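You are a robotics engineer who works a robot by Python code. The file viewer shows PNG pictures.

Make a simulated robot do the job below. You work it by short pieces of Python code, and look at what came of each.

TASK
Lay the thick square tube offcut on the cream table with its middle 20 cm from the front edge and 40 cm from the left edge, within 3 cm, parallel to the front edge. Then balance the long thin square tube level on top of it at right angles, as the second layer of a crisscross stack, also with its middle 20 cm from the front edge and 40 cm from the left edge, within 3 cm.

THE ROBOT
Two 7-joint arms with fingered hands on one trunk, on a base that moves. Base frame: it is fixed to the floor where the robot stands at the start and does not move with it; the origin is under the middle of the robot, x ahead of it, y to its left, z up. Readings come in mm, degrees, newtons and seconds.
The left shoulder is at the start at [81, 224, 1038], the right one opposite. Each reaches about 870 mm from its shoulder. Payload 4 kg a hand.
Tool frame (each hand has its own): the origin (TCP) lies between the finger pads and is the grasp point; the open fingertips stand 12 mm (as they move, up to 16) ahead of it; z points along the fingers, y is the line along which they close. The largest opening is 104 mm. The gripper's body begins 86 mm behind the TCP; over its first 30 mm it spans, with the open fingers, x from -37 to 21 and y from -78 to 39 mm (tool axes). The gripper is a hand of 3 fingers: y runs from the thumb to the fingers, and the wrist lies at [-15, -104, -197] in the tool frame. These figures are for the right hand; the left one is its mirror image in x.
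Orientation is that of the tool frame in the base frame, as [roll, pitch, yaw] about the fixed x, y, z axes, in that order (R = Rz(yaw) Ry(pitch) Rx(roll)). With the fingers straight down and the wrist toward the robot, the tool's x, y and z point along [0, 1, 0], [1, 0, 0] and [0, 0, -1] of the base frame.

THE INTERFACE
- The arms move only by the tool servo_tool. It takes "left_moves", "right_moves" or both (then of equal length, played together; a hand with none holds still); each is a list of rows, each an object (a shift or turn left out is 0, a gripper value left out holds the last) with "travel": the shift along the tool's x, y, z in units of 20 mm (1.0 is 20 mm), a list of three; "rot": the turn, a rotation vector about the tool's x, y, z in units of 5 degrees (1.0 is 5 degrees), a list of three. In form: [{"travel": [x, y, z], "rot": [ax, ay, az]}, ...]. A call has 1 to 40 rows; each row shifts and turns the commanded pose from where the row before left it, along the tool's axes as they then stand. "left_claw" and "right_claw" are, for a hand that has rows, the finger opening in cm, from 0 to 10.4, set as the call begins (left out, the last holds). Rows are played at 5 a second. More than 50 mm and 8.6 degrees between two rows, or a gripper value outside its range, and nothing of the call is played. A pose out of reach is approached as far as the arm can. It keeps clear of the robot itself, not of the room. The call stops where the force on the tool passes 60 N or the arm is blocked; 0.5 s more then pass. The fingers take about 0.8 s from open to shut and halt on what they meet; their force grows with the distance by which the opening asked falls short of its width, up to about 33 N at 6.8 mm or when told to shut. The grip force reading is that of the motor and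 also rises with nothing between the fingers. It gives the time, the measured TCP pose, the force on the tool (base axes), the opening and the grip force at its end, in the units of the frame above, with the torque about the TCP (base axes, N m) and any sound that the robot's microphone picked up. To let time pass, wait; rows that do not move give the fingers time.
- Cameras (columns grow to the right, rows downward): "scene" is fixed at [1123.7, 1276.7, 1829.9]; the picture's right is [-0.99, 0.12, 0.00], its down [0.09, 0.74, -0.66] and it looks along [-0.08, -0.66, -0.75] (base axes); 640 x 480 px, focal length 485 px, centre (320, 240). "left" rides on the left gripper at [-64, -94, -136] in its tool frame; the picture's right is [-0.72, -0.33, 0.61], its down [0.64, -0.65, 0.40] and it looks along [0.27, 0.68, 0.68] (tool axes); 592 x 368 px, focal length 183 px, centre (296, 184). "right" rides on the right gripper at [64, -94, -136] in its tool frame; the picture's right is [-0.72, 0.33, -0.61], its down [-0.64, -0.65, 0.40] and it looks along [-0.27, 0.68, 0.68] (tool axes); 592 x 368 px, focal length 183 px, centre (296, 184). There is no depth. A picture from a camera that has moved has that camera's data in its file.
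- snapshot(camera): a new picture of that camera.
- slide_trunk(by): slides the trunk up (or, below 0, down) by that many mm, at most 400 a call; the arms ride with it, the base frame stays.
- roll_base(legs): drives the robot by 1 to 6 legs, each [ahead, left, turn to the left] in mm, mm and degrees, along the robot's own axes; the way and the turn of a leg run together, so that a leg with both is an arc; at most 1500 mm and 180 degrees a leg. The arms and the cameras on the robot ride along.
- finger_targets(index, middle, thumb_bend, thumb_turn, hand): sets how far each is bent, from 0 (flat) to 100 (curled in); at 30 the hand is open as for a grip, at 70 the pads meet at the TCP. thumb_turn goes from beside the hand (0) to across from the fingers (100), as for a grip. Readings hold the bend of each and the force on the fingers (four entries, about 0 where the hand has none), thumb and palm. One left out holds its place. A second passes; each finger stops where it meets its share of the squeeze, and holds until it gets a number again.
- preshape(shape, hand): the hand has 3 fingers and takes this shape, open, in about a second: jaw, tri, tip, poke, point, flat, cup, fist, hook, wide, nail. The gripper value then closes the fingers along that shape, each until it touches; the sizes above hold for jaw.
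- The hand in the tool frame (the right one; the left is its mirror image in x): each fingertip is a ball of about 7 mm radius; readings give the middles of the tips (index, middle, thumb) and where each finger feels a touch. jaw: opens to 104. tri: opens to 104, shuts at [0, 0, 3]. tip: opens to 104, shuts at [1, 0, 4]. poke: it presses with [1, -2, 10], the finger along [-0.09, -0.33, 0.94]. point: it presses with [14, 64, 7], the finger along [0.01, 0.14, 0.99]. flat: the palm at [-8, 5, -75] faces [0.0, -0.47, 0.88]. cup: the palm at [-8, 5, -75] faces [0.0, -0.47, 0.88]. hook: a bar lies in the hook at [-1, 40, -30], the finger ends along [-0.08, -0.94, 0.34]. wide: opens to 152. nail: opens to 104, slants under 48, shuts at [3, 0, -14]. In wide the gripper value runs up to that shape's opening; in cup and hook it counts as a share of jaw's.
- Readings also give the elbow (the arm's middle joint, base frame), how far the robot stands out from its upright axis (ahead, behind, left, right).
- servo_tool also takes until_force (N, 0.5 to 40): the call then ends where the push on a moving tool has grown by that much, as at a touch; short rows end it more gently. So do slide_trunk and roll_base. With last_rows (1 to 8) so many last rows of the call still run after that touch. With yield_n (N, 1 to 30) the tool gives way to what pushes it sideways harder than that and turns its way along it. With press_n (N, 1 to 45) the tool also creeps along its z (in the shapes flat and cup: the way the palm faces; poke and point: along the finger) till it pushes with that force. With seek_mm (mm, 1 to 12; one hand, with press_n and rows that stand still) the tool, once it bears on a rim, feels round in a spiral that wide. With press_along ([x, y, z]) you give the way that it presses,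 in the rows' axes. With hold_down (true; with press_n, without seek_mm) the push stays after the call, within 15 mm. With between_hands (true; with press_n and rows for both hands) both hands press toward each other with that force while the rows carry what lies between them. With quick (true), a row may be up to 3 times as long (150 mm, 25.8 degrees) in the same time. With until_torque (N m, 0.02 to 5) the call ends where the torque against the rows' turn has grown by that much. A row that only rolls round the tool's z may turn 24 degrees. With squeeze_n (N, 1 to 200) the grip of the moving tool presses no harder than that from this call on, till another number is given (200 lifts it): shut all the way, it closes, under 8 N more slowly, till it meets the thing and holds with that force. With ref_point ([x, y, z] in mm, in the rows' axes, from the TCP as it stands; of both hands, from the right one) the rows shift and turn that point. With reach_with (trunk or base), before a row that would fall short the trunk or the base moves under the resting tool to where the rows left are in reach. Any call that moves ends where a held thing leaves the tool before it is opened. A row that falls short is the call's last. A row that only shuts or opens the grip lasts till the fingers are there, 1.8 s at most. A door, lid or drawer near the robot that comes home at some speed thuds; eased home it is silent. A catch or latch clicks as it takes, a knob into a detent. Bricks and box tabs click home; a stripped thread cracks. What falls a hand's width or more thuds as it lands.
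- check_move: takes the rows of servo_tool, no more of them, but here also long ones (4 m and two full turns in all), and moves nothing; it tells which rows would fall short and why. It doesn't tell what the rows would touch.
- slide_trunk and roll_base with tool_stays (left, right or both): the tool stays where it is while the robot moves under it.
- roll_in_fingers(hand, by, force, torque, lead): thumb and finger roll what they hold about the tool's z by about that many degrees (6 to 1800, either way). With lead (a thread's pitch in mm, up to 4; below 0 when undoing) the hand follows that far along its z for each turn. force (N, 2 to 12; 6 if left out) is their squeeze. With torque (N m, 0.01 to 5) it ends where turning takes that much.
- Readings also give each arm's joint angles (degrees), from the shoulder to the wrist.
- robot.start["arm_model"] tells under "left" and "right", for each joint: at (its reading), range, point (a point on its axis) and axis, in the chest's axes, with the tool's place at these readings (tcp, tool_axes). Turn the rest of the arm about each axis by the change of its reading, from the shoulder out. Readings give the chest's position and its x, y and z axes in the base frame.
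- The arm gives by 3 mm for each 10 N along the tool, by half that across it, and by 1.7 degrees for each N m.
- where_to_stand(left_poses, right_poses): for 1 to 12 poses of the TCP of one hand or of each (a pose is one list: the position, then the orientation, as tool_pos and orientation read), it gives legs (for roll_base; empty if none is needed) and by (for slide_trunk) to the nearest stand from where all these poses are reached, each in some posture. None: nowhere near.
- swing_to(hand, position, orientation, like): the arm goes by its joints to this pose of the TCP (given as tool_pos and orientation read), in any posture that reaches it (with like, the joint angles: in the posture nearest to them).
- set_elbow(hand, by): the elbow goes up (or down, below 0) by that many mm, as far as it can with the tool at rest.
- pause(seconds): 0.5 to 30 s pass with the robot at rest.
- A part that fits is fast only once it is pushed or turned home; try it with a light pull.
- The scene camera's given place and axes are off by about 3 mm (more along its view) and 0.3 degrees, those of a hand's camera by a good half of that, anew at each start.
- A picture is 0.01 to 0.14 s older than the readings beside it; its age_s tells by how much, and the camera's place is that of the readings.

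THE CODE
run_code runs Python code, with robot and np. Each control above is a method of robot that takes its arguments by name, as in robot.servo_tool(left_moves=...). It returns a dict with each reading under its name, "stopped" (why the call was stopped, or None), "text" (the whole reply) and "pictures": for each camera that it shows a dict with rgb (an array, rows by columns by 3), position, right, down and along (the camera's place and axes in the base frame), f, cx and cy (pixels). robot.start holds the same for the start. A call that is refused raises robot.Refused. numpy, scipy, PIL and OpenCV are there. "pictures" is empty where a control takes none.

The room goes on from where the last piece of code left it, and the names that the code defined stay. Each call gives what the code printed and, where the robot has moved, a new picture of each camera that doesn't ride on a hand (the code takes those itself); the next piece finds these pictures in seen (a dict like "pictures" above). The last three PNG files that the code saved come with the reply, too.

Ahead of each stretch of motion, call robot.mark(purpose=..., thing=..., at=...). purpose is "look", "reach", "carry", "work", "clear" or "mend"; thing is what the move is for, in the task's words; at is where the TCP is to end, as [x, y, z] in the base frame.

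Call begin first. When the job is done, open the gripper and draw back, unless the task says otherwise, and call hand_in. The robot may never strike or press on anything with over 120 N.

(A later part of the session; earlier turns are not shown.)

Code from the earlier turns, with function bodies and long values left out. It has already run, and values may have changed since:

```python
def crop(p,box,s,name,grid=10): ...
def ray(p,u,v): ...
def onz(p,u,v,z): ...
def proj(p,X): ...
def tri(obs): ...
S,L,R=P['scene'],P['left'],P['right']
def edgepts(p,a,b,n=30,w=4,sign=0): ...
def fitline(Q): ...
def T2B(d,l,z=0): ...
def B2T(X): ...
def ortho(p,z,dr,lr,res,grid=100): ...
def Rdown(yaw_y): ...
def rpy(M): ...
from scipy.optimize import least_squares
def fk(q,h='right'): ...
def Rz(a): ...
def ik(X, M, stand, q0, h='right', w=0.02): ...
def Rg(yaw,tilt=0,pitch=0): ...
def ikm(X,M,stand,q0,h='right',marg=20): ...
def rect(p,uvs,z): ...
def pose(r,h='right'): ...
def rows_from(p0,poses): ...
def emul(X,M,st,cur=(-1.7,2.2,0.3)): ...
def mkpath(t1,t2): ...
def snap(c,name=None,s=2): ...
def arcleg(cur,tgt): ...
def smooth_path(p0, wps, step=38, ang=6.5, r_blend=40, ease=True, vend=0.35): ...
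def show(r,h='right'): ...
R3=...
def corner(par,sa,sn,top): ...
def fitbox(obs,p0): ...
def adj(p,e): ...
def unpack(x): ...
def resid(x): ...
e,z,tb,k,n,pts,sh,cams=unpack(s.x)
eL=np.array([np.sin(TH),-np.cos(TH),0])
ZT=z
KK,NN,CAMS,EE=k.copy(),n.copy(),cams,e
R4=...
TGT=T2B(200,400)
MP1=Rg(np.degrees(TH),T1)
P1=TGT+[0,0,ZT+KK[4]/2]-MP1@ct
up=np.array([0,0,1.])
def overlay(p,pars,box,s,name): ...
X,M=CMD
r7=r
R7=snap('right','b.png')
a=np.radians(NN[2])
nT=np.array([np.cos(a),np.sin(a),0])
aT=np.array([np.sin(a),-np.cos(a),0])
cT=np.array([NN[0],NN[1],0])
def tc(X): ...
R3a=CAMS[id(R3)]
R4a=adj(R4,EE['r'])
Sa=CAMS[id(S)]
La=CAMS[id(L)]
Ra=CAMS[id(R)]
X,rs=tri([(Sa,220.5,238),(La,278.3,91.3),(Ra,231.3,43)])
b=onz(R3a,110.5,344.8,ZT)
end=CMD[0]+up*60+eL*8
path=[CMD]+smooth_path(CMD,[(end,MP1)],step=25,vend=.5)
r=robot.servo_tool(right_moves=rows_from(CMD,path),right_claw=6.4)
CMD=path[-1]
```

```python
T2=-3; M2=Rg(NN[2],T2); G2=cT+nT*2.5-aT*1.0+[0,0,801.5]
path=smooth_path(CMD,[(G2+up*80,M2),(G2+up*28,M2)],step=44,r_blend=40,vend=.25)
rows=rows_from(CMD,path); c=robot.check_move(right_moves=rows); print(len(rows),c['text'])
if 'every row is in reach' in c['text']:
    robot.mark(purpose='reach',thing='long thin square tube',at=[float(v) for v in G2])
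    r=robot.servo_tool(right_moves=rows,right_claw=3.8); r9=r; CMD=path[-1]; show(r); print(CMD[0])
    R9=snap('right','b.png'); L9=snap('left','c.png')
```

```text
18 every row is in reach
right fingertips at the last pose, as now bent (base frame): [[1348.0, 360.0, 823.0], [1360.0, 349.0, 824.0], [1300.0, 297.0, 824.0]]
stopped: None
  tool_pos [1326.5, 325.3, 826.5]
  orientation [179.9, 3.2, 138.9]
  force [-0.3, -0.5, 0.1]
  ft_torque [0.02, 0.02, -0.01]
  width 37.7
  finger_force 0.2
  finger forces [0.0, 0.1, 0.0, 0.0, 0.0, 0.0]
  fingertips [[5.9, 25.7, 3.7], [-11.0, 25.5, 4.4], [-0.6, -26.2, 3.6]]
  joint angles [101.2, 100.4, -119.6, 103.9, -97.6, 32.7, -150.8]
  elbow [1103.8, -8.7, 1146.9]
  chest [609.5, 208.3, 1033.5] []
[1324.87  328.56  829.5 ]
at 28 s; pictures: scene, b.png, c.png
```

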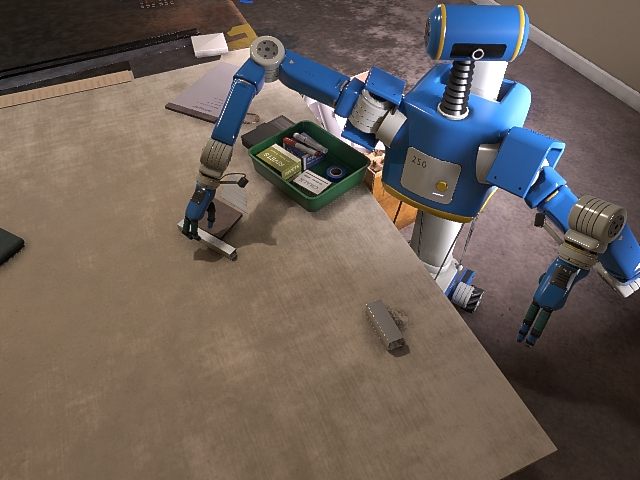

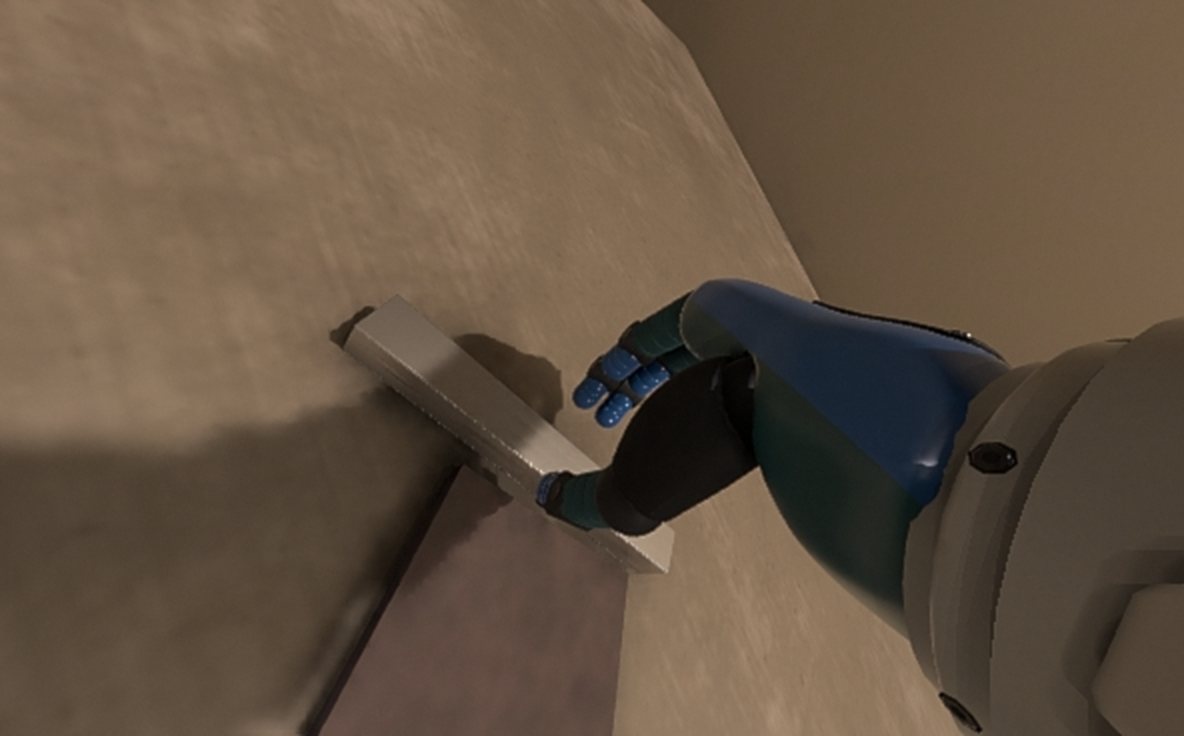

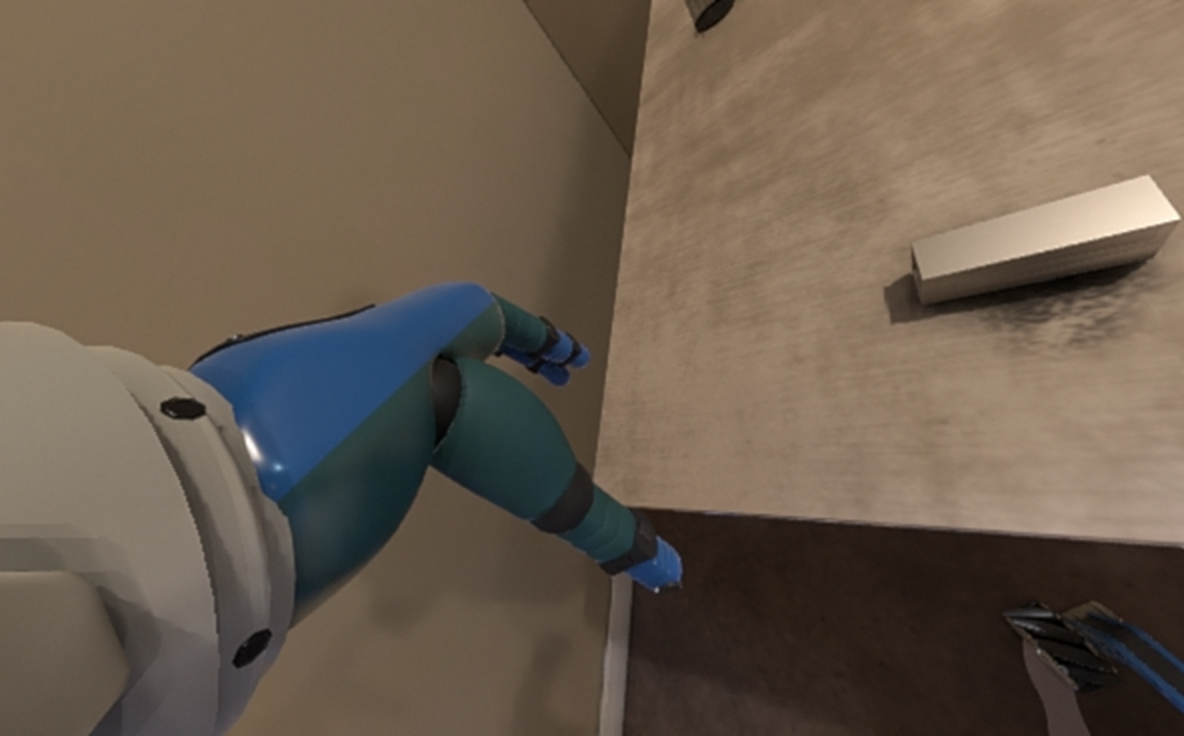

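```python
X9,M9=pose(r9); print('cam from reading',X9+M9@np.array([64,-94,-136]),'cam now',R9['position'])
c=robot.check_move(right_moves=[{'travel':[0,0,0]}]); print(c['text']); 
print('tips by reading',[X9+M9@np.array(t) for t in r9['right_fingertips']]); print('tips by my cmd',[CMD[0]+CMD[1]@np.array(t) for t in r9['right_fingertips']])
R9a=adj(R9,EE['r'])
overlay(R9a,[NN],(155,135,345,300),6,'a.png'); crop(L9,(440,75,592,165),8,'b.png'); S9=seen['scene']; crop(S9,(350,285,420,365),12,'c.png')
```

```text
cam from reading [1210.68  301.28  958.55] cam now [1210.   300.3  959.7]
every row is in reach
right fingertips at the last pose, as now bent (base frame): [[1339.0, 351.0, 823.0], [1352.0, 339.0, 824.0], [1309.0, 307.0, 824.0]]
tips by reading [array([1339.11,  348.41,  822.52]), array([1351.73,  337.14,  822.77]), array([1309.89,  305.03,  822.89])]
tips by my cmd [array([1337.53,  351.65,  825.5 ]), array([1350.11,  340.35,  825.68]), array([1308.19,  308.34,  825.94])]
at 28 s; pictures: scene, a.png, b.png, c.png
```

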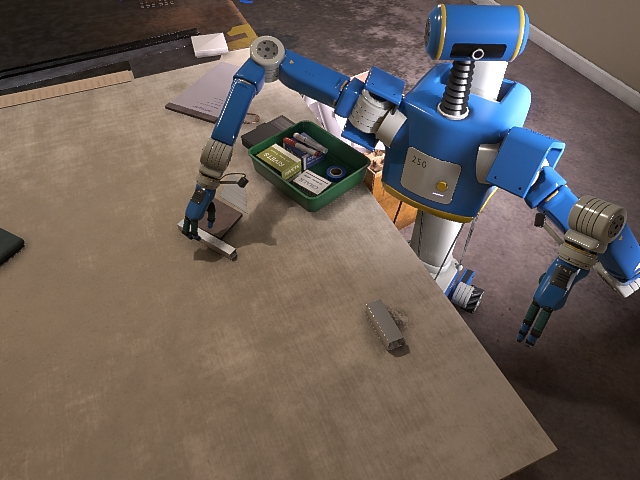

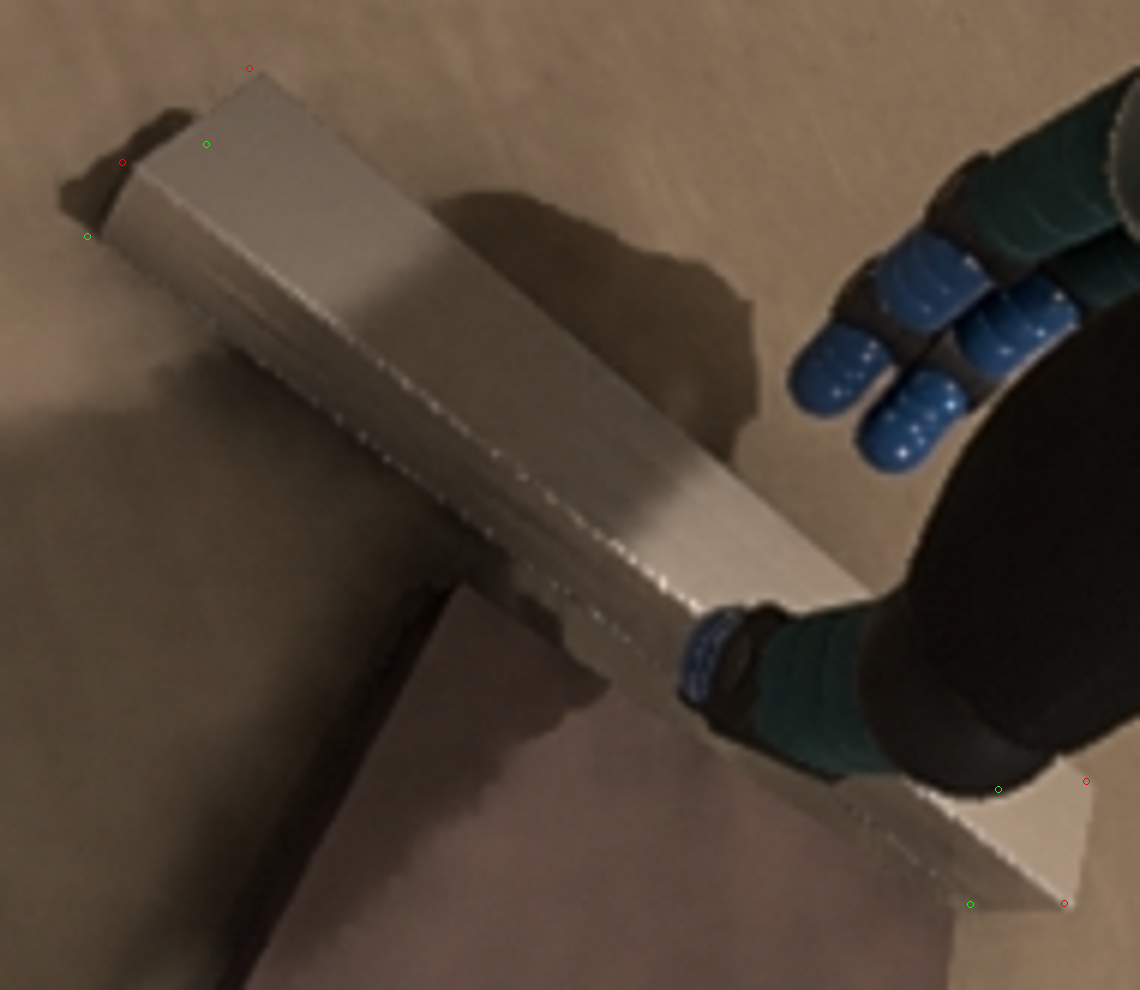

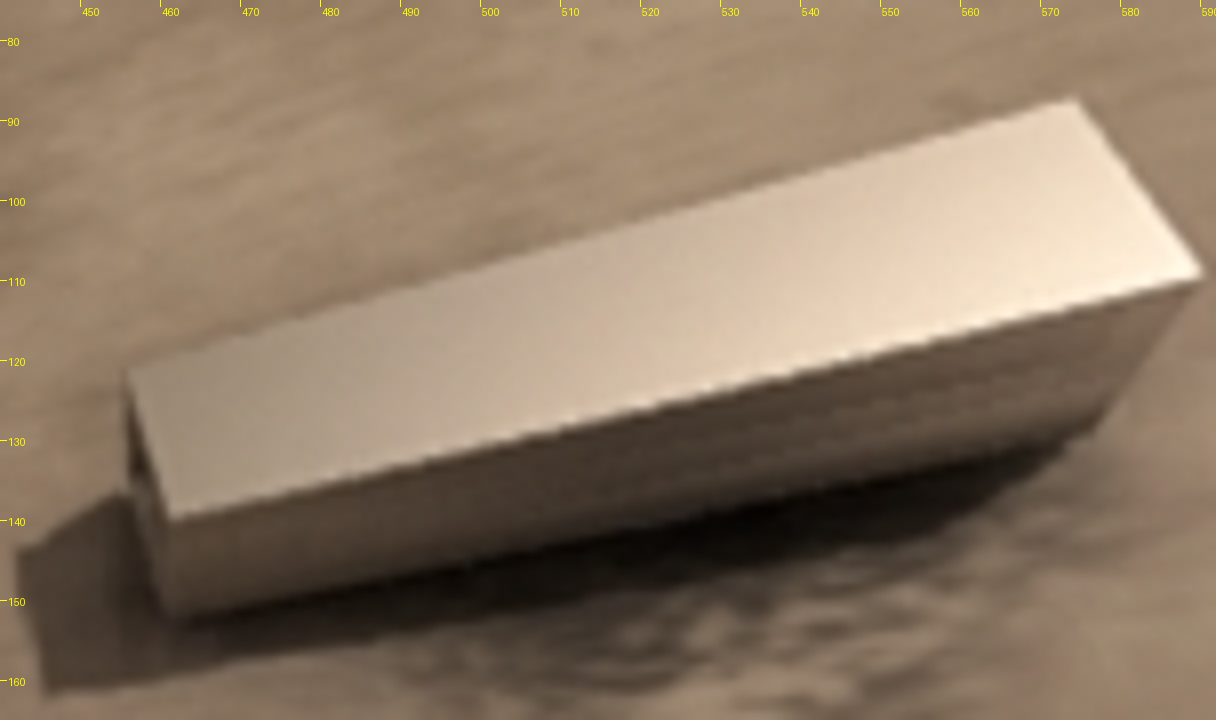

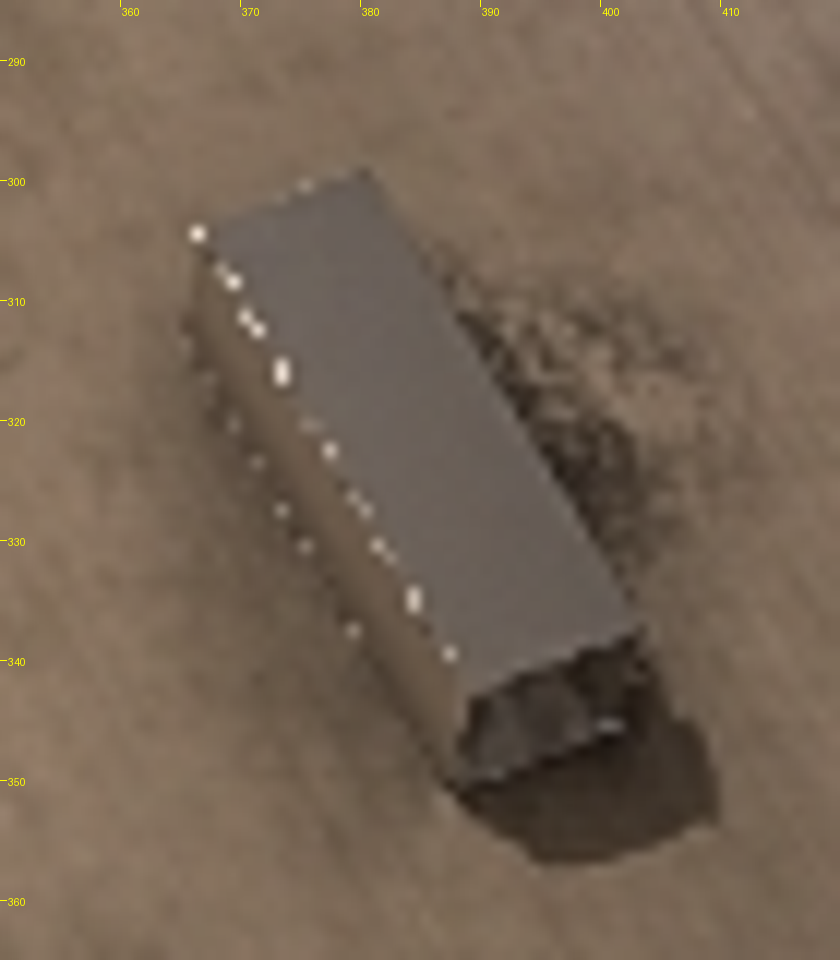

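```python
def px(x,y,box,s): return (box[0]+x/s,box[1]+y/s)
b9=(155,135)
o9=[(R9a,-1,1,1,*px(260,70,b9,6)),(R9a,-1,-1,1,*px(135,166,b9,6)),(R9a,-1,-1,0,*px(99,237,b9,6)),(R9a,1,1,1,*px(1096,786,b9,6)),(R9a,1,-1,1,*px(1073,911,b9,6)),(R9a,1,-1,0,*px(977,912,b9,6))]
f=lambda p:np.concatenate([proj(c,corner([p[0],p[1],p[2],NN[3],p[4],p[3]],sa,sn,t))-[u,v] for c,sa,sn,t,u,v in o9])
s9=least_squares(f,[1324,326,48.7,780,24.5]); print(s9.x,s9.fun, tc(np.r_[s9.x[:2],0]))
f=lambda p:np.concatenate([proj(c,corner([p[0],p[1],p[2],p[3],p[4],ZT],sa,sn,t))-[u,v] for c,sa,sn,t,u,v in o9])
s9b=least_squares(f,[1324,326,48.7,202,24.5]); print(s9b.x,s9b.fun, tc(np.r_[s9b.x[:2],0]))
print('plate corner',tc(onz(R9a,*px(461,581,b9,6),791.5)),tc(onz(R9a,*px(952,897,b9,6),791.5)))
# fingertips in the picture
Mc=np.column_stack([R9['right'],R9['down'],R9['along']]); Bt=np.array([[-0.72,0.33,-0.61],[-0.64,-0.65,0.40],[-0.27,0.68,0.68]]).T
for t,uv in zip(r9['right_fingertips'][:2],[px(824,381,b9,6),px(893,437,b9,6)]):
    Xt=R9['position']+M9@(np.array(t)-[64,-94,-136]); print(proj(R9a,Xt),proj(R9,Xt),uv)
L9a=adj(L9,EE['l']); S9a=adj(S9,EE['s'])
bl=(440,75); bs=(350,285)
ok=[(L9a,-1,1,1,*px(128,368,bl,8)),(L9a,-1,-1,1,*px(168,522,bl,8)),(L9a,1,1,1,*px(1076,96,bl,8)),(L9a,1,-1,1,*px(1205,274,bl,8)),(L9a,-1,-1,0,*px(170,617,bl,8)),(L9a,1,-1,0,*px(1094,430,bl,8)),
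    (S9a,1,1,1,*px(194,232,bs,12)),(S9a,1,-1,1,*px(368,170,bs,12)),(S9a,-1,-1,1,*px(643,630,bs,12)),(S9a,-1,1,1,*px(465,697,bs,12)),(S9a,-1,1,0,*px(452,790,bs,12))]
pk2,res=fitbox(ok,[880,671,16,118,39.5,780]); print(pk2,res,B2T(pk2))
```

```text
[1324.88  324.99   48.5   781.16   24.57] [ 0.27  0.12 -0.05 -0.27 -0.21  0.2  -0.15  0.18 -0.03  0.    0.18 -0.21] [ 1.36 -0.18  0.  ]
[1325.57  325.14   48.5   203.79   24.72] [ 0.27  0.12 -0.05 -0.27 -0.21  0.2  -0.15  0.18 -0.03  0.    0.18 -0.21] [1.79 0.39 0.  ]
plate corner [-27.71 -25.3  791.5 ] [ 85.34 -18.53 791.5 ]
[291.02 198.77] [291.26 198.33] (292.33333333333337, 198.5)
[302.09 208.88] [302.23 208.39] (303.83333333333337, 207.83333333333331)
[881.77 670.39  15.76 117.98  39.06 780.65] [-0.25  0.04  0.41 -0.7   0.02  0.16  0.09 -0.11  0.1   0.16  0.02  0.04
  0.48  0.05 -0.11  0.2   0.18  0.05  0.44  0.15 -0.31  0.55] [200.92 400.99]
at 28 s; pictures: none, as the robot has not moved
```

```python
X0,M0=pose(robot.start); B0=np.column_stack([R['right'],R['down'],R['along']]); BT=M0.T@B0; pT=M0.T@(R['position']-X0)
def pose_from_cam(p):
    M=np.column_stack([p['right'],p['down'],p['along']])@np.linalg.inv(BT); u,_,vt=np.linalg.svd(M); M=u@vt
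    return p['position']-M@pT,M
Xn,Mn=pose_from_cam(snap('right')); print(pT,Xn,rpy(Mn),tc(Xn),'cmd',tc(np.array([1326.3,327.4,827.5])))
CMD=(np.array([1326.3,327.4,827.5]),M2)
G2=cT+nT*2.5+aT*0.0+[0,0,802.3]
X=CMD[0]; path=[(G2+up*h,M2) for h in (19,13,8,5,2.5,0)]
r=robot.servo_tool(right_moves=rows_from(CMD,path),until_force=3); r10=r; show(r); CMD=path[-1]
R10=snap('right','b.png'); Xn,Mn=pose_from_cam(R10); print(tc(pose(r)[0]),tc(Xn),[tc(Xn+Mn@np.array(t)) for t in r['right_fingertips']])
crop(R10,(220,160,350,290),8,'c.png')
```

```text
[  63.97  -93.8  -134.61] [1325.55  324.28  828.99] [np.float64(179.87533508202665), np.float64(3.1367154711856866), np.float64(138.85076981983428)] [  2.33  -0.27 828.99] cmd [  0.84   2.57 827.5 ]
stopped: stopped in row 6 (right hand): the force on the tool changed by as much as was asked; the commanded pose now lies on the row's line, as far along as the tool got
  tool_pos [1327.8, 325.9, 804.8]
  orientation [179.9, 3.3, 138.8]
  force [0.1, -0.1, 2.4]
  ft_torque [-0.04, 0.07, -0.02]
  width 37.1
  finger_force 0.1
  finger forces [0.0, 0.0, 0.0, 0.0, 2.3, 0.0]
  fingertips [[5.9, 25.7, 3.7], [-11.0, 25.5, 4.4], [-0.6, -26.2, 3.6]]
  joint angles [98.1, 98.7, -120.2, 103.2, -100.5, 29.4, -147.8]
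  elbow [1110.4, -4.4, 1143.7]
  chest [609.2, 208.5, 1033.5] ['right_touch: [-, -, [3.8, -30.4, 12.1]]']
[  2.96   2.43 804.8 ] [  2.34   1.32 805.52] [array([ -3.44,  27.  , 801.56]), array([ 13.48,  26.86, 801.77]), array([  3.22, -24.87, 801.9 ])]
at 31 s; pictures: scene, b.png, c.png
```

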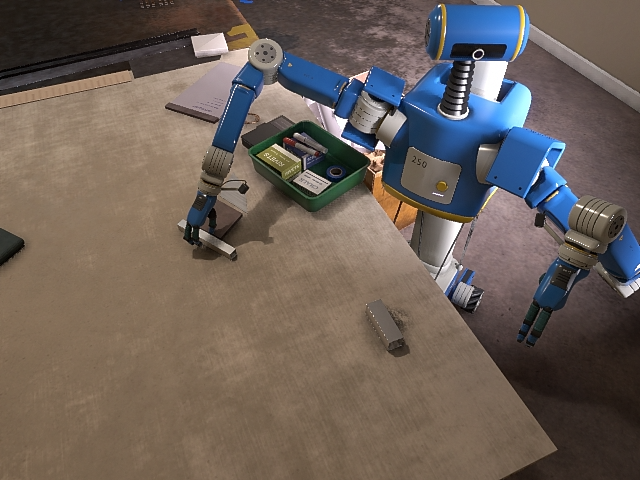

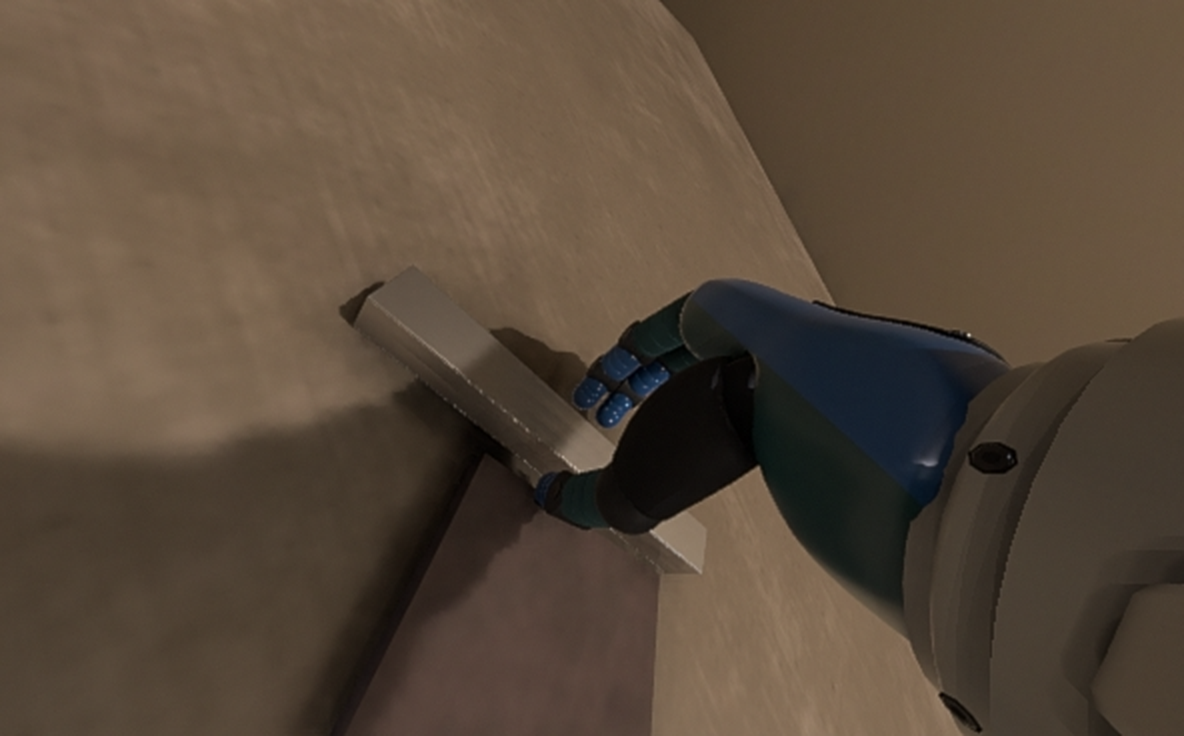

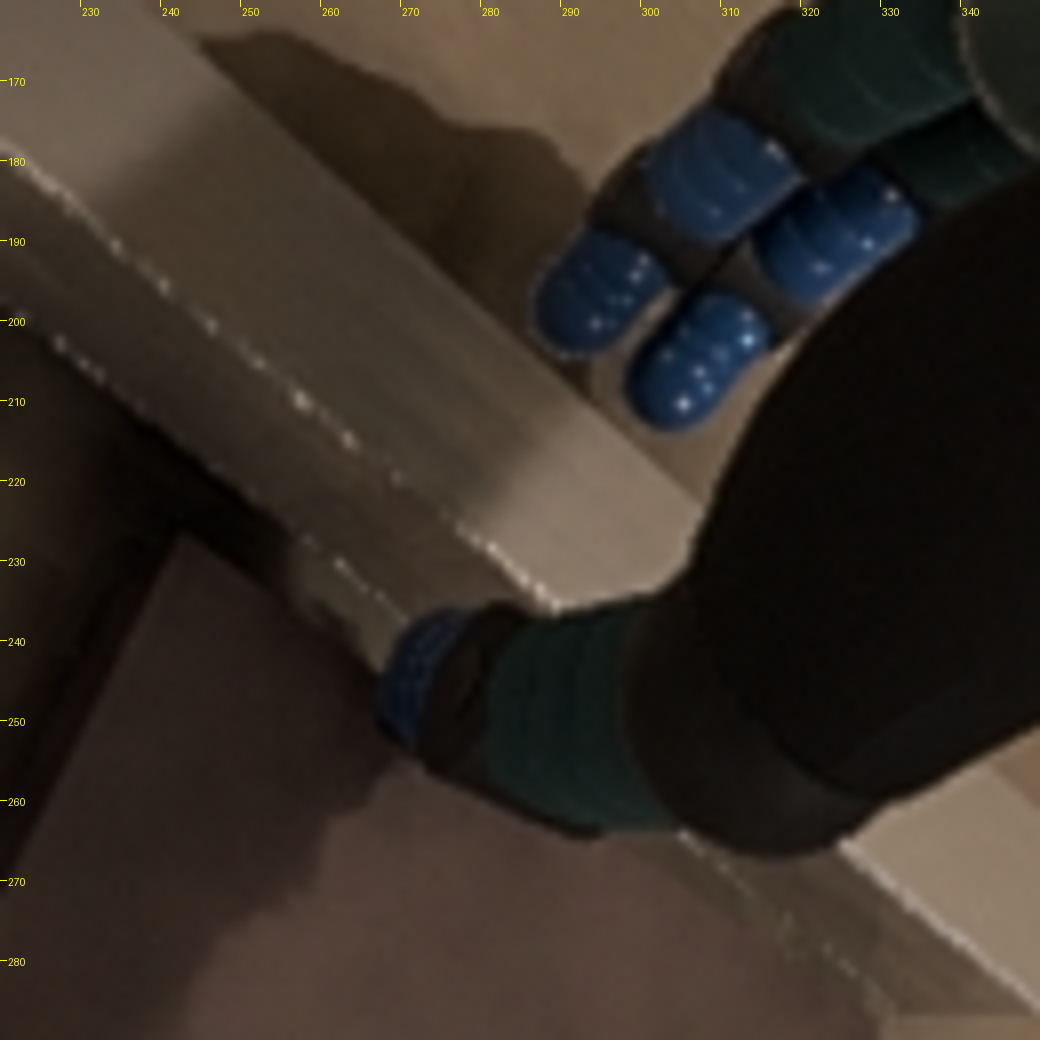

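```python
print(robot.check_move(right_moves=[{'travel':[0,0,0]}])['text'])
X10,M10=pose(r10); CMD=(X10-up*0.5,M2)
path=[(CMD[0]+nT*dn+up*dz,M2) for dn,dz in [(2.5,1.0),(6,0.8),(9,-1.2),(11,-3.5),(12,-6)]]
robot.mark(purpose='reach',thing='long thin square tube',at=[float(v) for v in path[-1][0]])
r=robot.servo_tool(right_moves=rows_from(CMD,path),until_force=10); r11=r; show(r); CMD=path[-1]
R11=snap('right','b.png'); Xn,Mn=pose_from_cam(R11); print(tc(pose(r)[0]),tc(Xn),[tc(Xn+Mn@np.array(t)) for t in r['right_fingertips']])
crop(R11,(160,120,370,300),6,'c.png')
```

```text
every row is in reach
right fingertips at the last pose, as now bent (base frame): [[1338.0, 351.0, 799.0], [1351.0, 340.0, 800.0], [1308.0, 307.0, 801.0]]
stopped: None
  tool_pos [1332.9, 336.0, 797.3]
  orientation [179.9, 3.2, 138.8]
  force [-0.3, -1.3, 1.0]
  ft_torque [-0.01, 0.04, -0.03]
  width 38.3
  finger_force 0.0
  finger forces [0.1, 0.1, 0.0, 0.0, 0.7, 0.0]
  fingertips [[5.9, 25.7, 3.7], [-11.0, 25.5, 4.4], [0.6, -26.1, 3.2]]
  joint angles [96.8, 96.0, -119.8, 100.9, -100.4, 28.2, -146.9]
  elbow [1114.8, 5.3, 1148.0]
  chest [609.6, 208.4, 1033.5] ['right_touch: [-, -, [-0.4, -18.7, 3.3]]']
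[  0.14  13.39 797.3 ] [ -0.36  13.13 797.97] [array([ -6.13,  38.82, 794.04]), array([ 10.79,  38.67, 794.26]), array([ -0.71, -12.96, 794.65])]
at 33 s; pictures: scene, b.png, c.png
```

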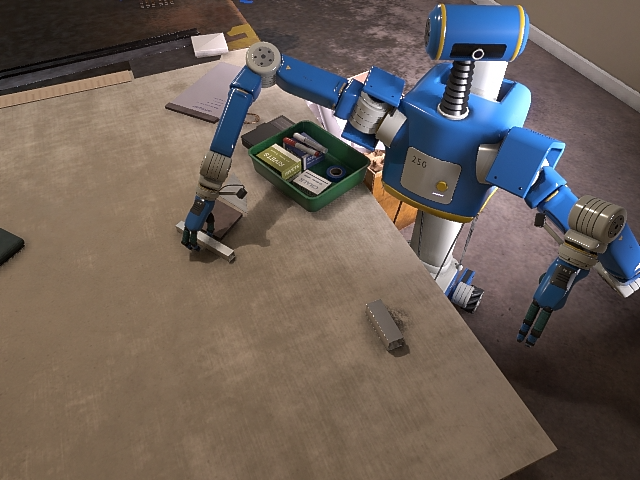

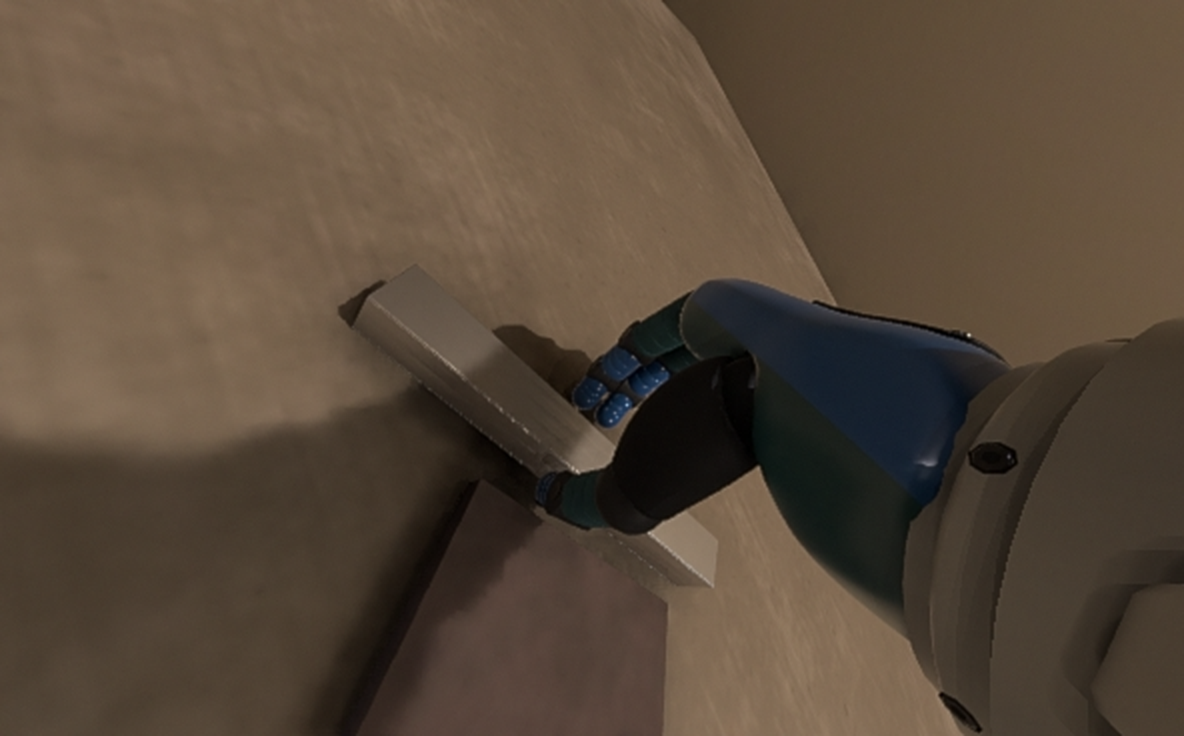

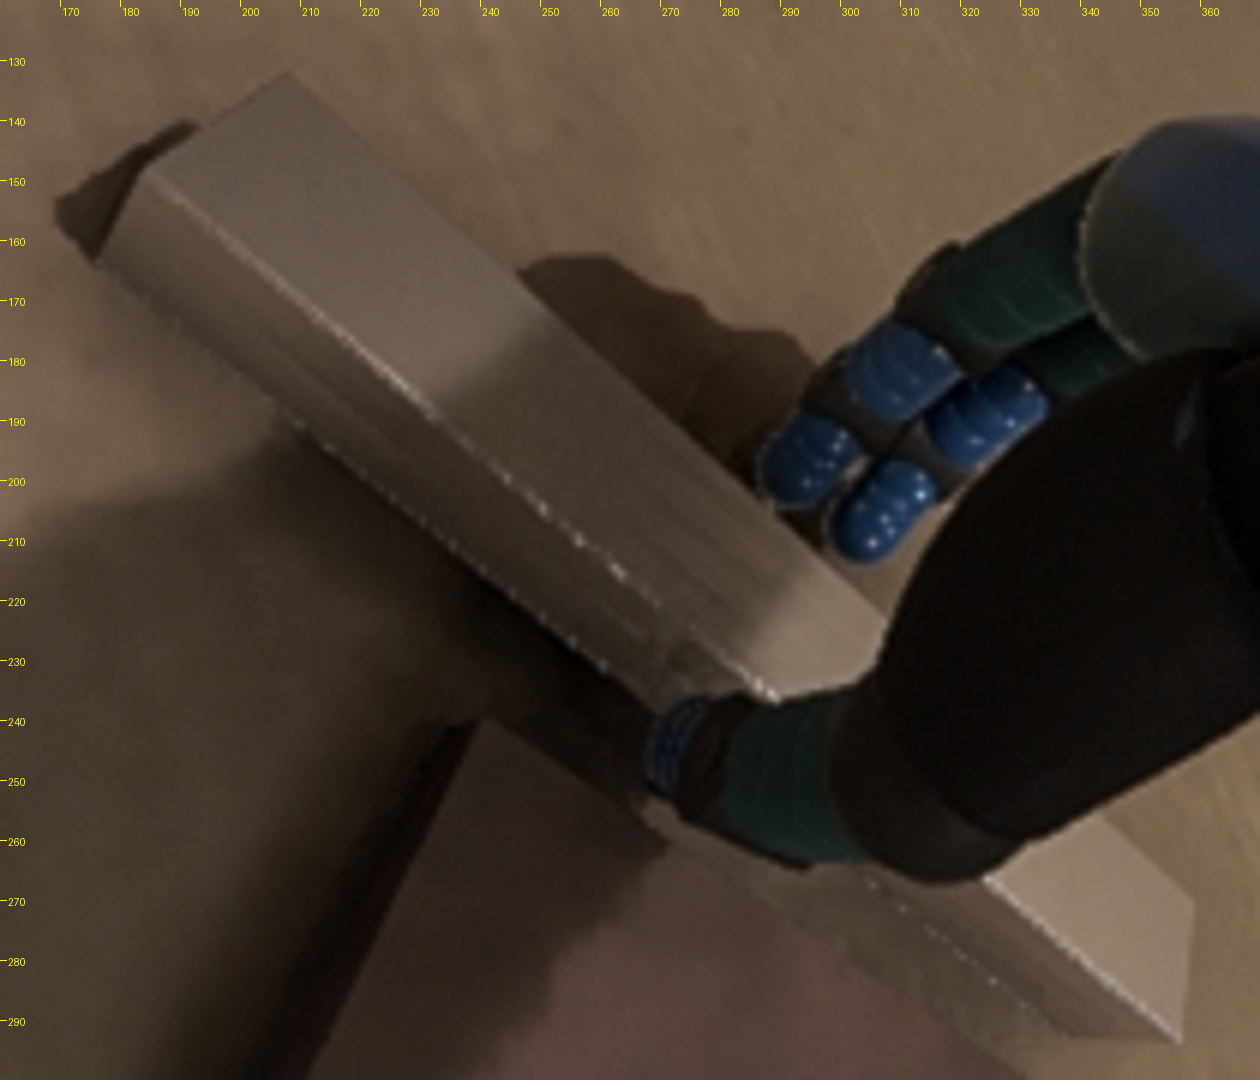

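```python
r=robot.servo_tool(right_moves=[{'travel':[0,0,0]}],right_claw=0,squeeze_n=22); r12=r; show(r)
R12=snap('right'); crop(R12,(160,115,370,300),6,'c.png')
print(robot.check_move(right_moves=[{'travel':[0,0,0]}])['text']); X12,M12=pose(r12); print([X12+M12@np.array(t) for t in r['right_fingertips']])
```

```text
stopped: None
  tool_pos [1332.6, 336.3, 797.7]
  orientation [-180.0, 3.2, 138.8]
  force [0.1, -0.2, -0.1]
  ft_torque [0.03, 0.03, 0.02]
  width 17.0
  finger_force 21.9
  finger forces [5.5, 3.6, 0.0, 0.0, 9.4, 0.0]
  fingertips [[6.8, 8.6, 3.6], [-10.8, 9.1, 4.4], [0.6, -26.1, 3.2]]
  joint angles [96.9, 96.0, -119.8, 101.0, -100.5, 28.3, -146.8]
  elbow [1119.9, 11.1, 1142.7]
  chest [609.6, 208.4, 1033.5] ['right_touch: [[5.9, 4.0, 4.1], [-11.9, 4.1, 3.9], [-0.7, -21.4, 3.6]]']
every row is in reach
right fingertips at the last pose, as now bent (base frame): [[1335.0, 347.0, 793.0], [1348.0, 336.0, 794.0], [1317.0, 317.0, 795.0]]
[array([1333.31,  347.11,  793.73]), array([1346.89,  335.88,  793.91]), array([1315.09,  316.94,  794.47])]
at 34 s; pictures: scene, c.png
```

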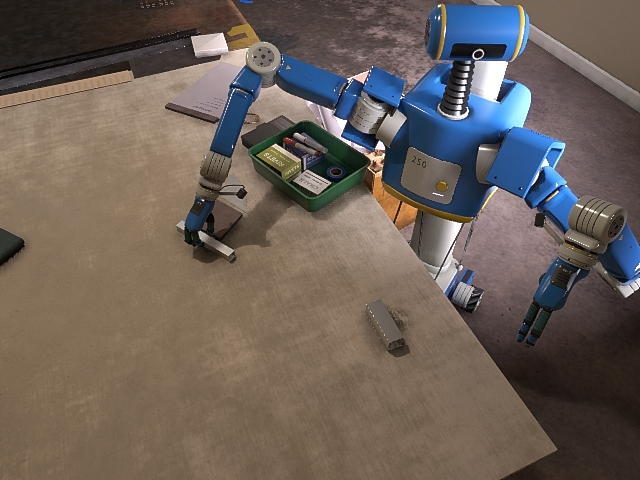

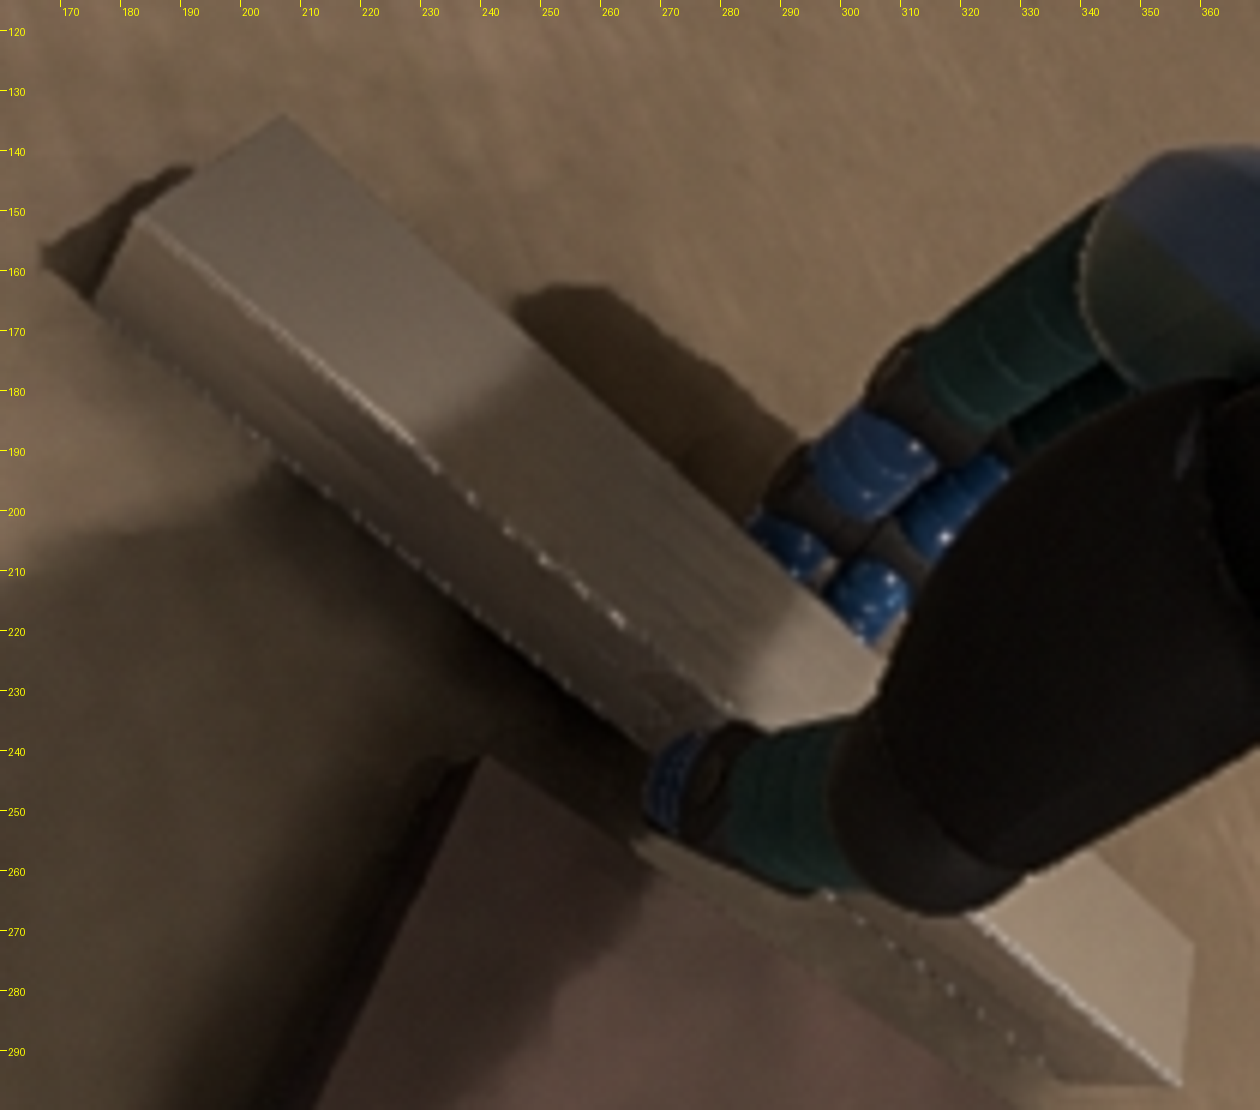

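```python
R12a=adj(R12,EE['r']); b=(160,115)
o12=[(R12a,-1,1,1,*px(284,113,b,6)),(R12a,-1,-1,1,*px(137,213,b,6)),(R12a,-1,-1,0,*px(90,305,b,6)),(R12a,1,1,1,*px(1197,941,b,6)),(R12a,1,-1,1,*px(1183,1089,b,6)),(R12a,1,-1,0,*px(1068,1083,b,6))]
f=lambda p:np.concatenate([proj(c,corner([p[0],p[1],p[2],NN[3],p[4],p[3]],sa,sn,t))-[u,v] for c,sa,sn,t,u,v in o12])
s12=least_squares(f,[1328,330,48.7,780,24.5]); print(s12.x,s12.fun)
Xc,Mc=pose_from_cam(R12); ct2=Mc.T@(np.array([s12.x[0],s12.x[1],s12.x[3]+12.3])-Xc); dyaw=s12.x[2]-(rpy(Mc)[2]-90); print(ct2,dyaw)
ct2[1]=-8.7
CMD=(X12+np.array([1.5,0,0]),M2)
MP2=Rg(pk2[2]+90-dyaw,T2); P2=np.array([pk2[0],pk2[1],0])-MP2@ct2; P2[2]=X12[2]+39.5; print(P2)
path=smooth_path(CMD,[(CMD[0]+up*95,M2),(P2+up*62,MP2),(P2+up*18,MP2)],step=38,r_blend=40,vend=.25)
rows=rows_from(CMD,path); c=robot.check_move(right_moves=rows); print(len(rows),c['text'])
if 'every row is in reach' in c['text']:
    robot.mark(purpose='carry',thing='long thin square tube',at=[float(v) for v in P2])
    r=robot.servo_tool(right_moves=rows); r13=r; CMD=path[-1]; show(r)
    R13=snap('right','b.png'); L13=snap('left','c.png')
```

```text
[1328.81  330.49   48.21  781.6    24.64] [-0.15 -0.13  0.06 -0.18  0.09  0.32  0.14  0.42  0.17 -0.29 -0.34 -0.09]
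[-1.   -7.1   5.66] -0.7904352208835093
[878.05 678.36 837.2 ]
24 every row is in reach
right fingertips at the last pose, as now bent (base frame): [[869.0, 685.0, 851.0], [885.0, 690.0, 852.0], [885.0, 653.0, 853.0]]
stopped: None
  tool_pos [878.0, 677.5, 854.8]
  orientation [-179.9, 2.6, -163.2]
  force [0.7, -0.4, -1.0]
  ft_torque [-0.02, 0.04, 0.02]
  width 10.8
  finger_force 22.2
  finger forces [12.7, 8.5, 0.1, 0.0, 21.0, 0.0]
  fingertips [[3.5, 10.1, 4.9], [-11.5, 7.9, 4.0], [1.4, -23.9, 2.2]]
  joint angles [107.8, 38.8, -99.8, 101.8, -95.6, 34.7, -144.4]
  elbow [1067.2, 320.9, 1171.9]
  chest [608.6, 209.8, 1034.0] ['right_touch: [[5.3, 6.7, 4.2], [-10.7, 4.0, 4.9], [-0.5, -19.7, 2.6]]']
at 41 s; pictures: scene, b.png, c.png
```

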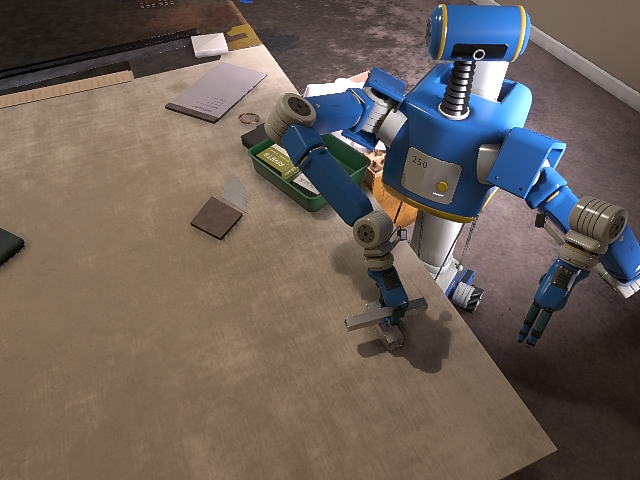

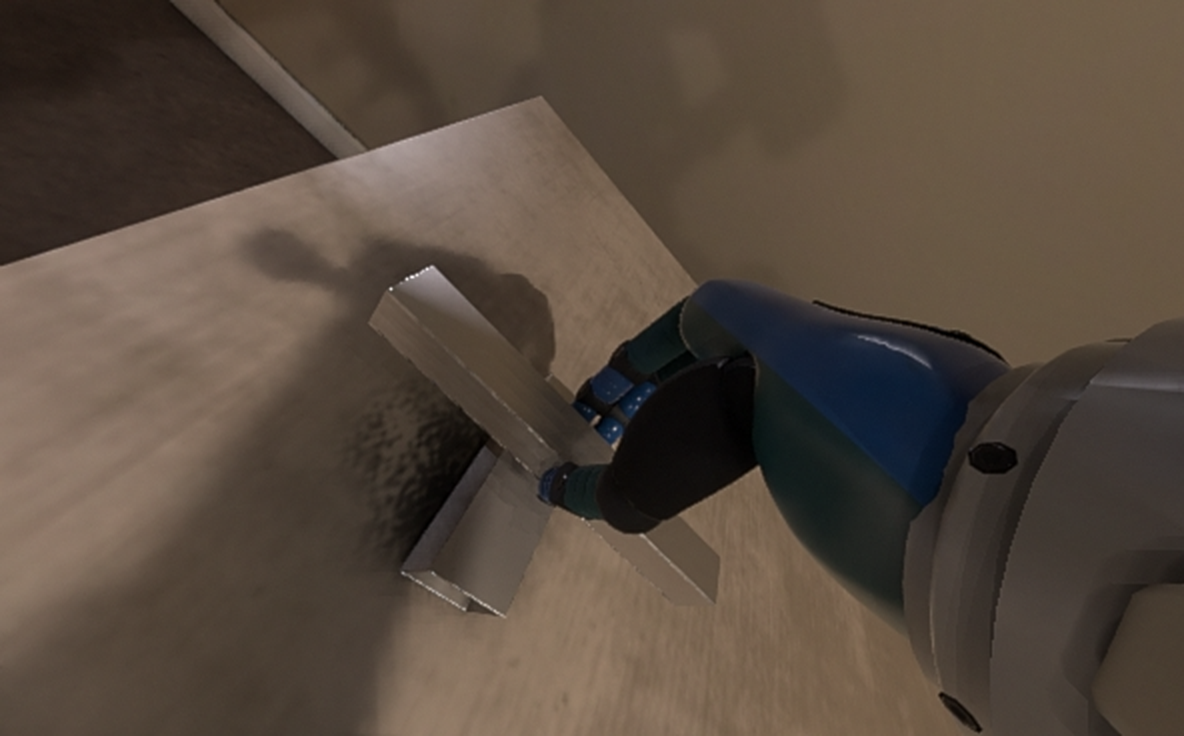

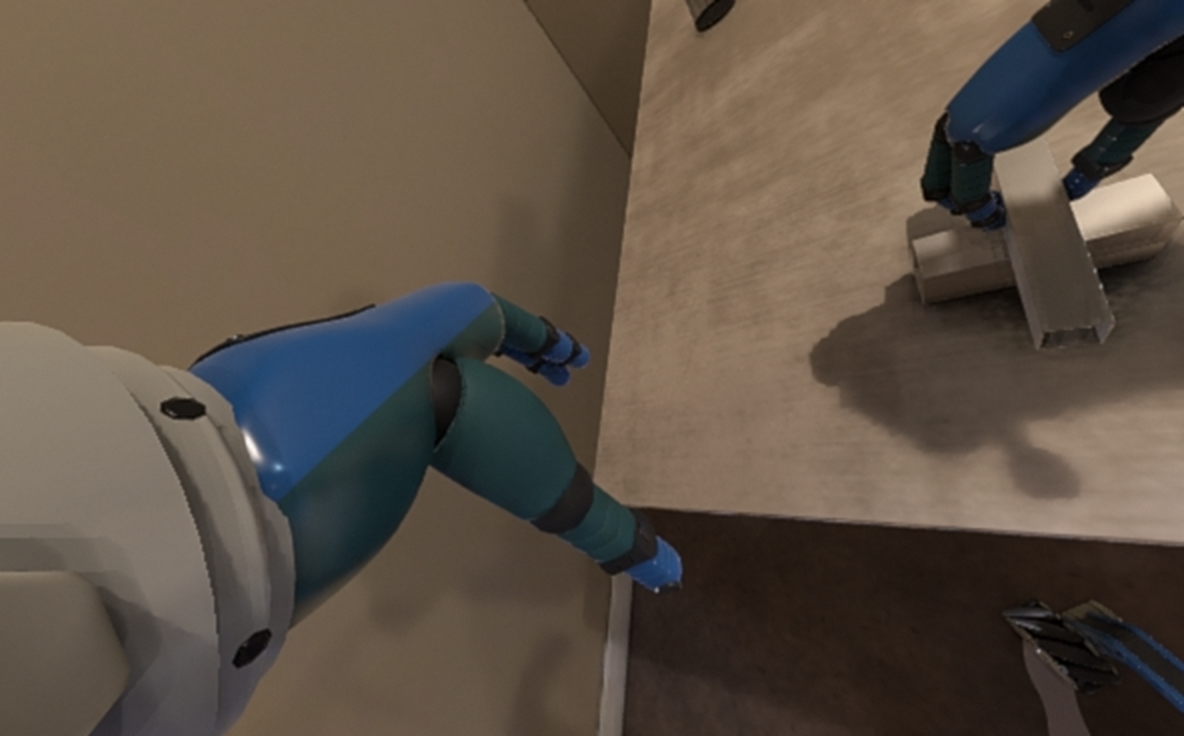

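```python
S13=seen['scene']
crop(R13,(175,120,375,320),6,'a.png'); crop(L13,(450,55,592,185),8,'b.png'); crop(S13,(335,280,440,360),11,'c.png')
```

```text
at 41 s; pictures: a.png, b.png, c.png
```

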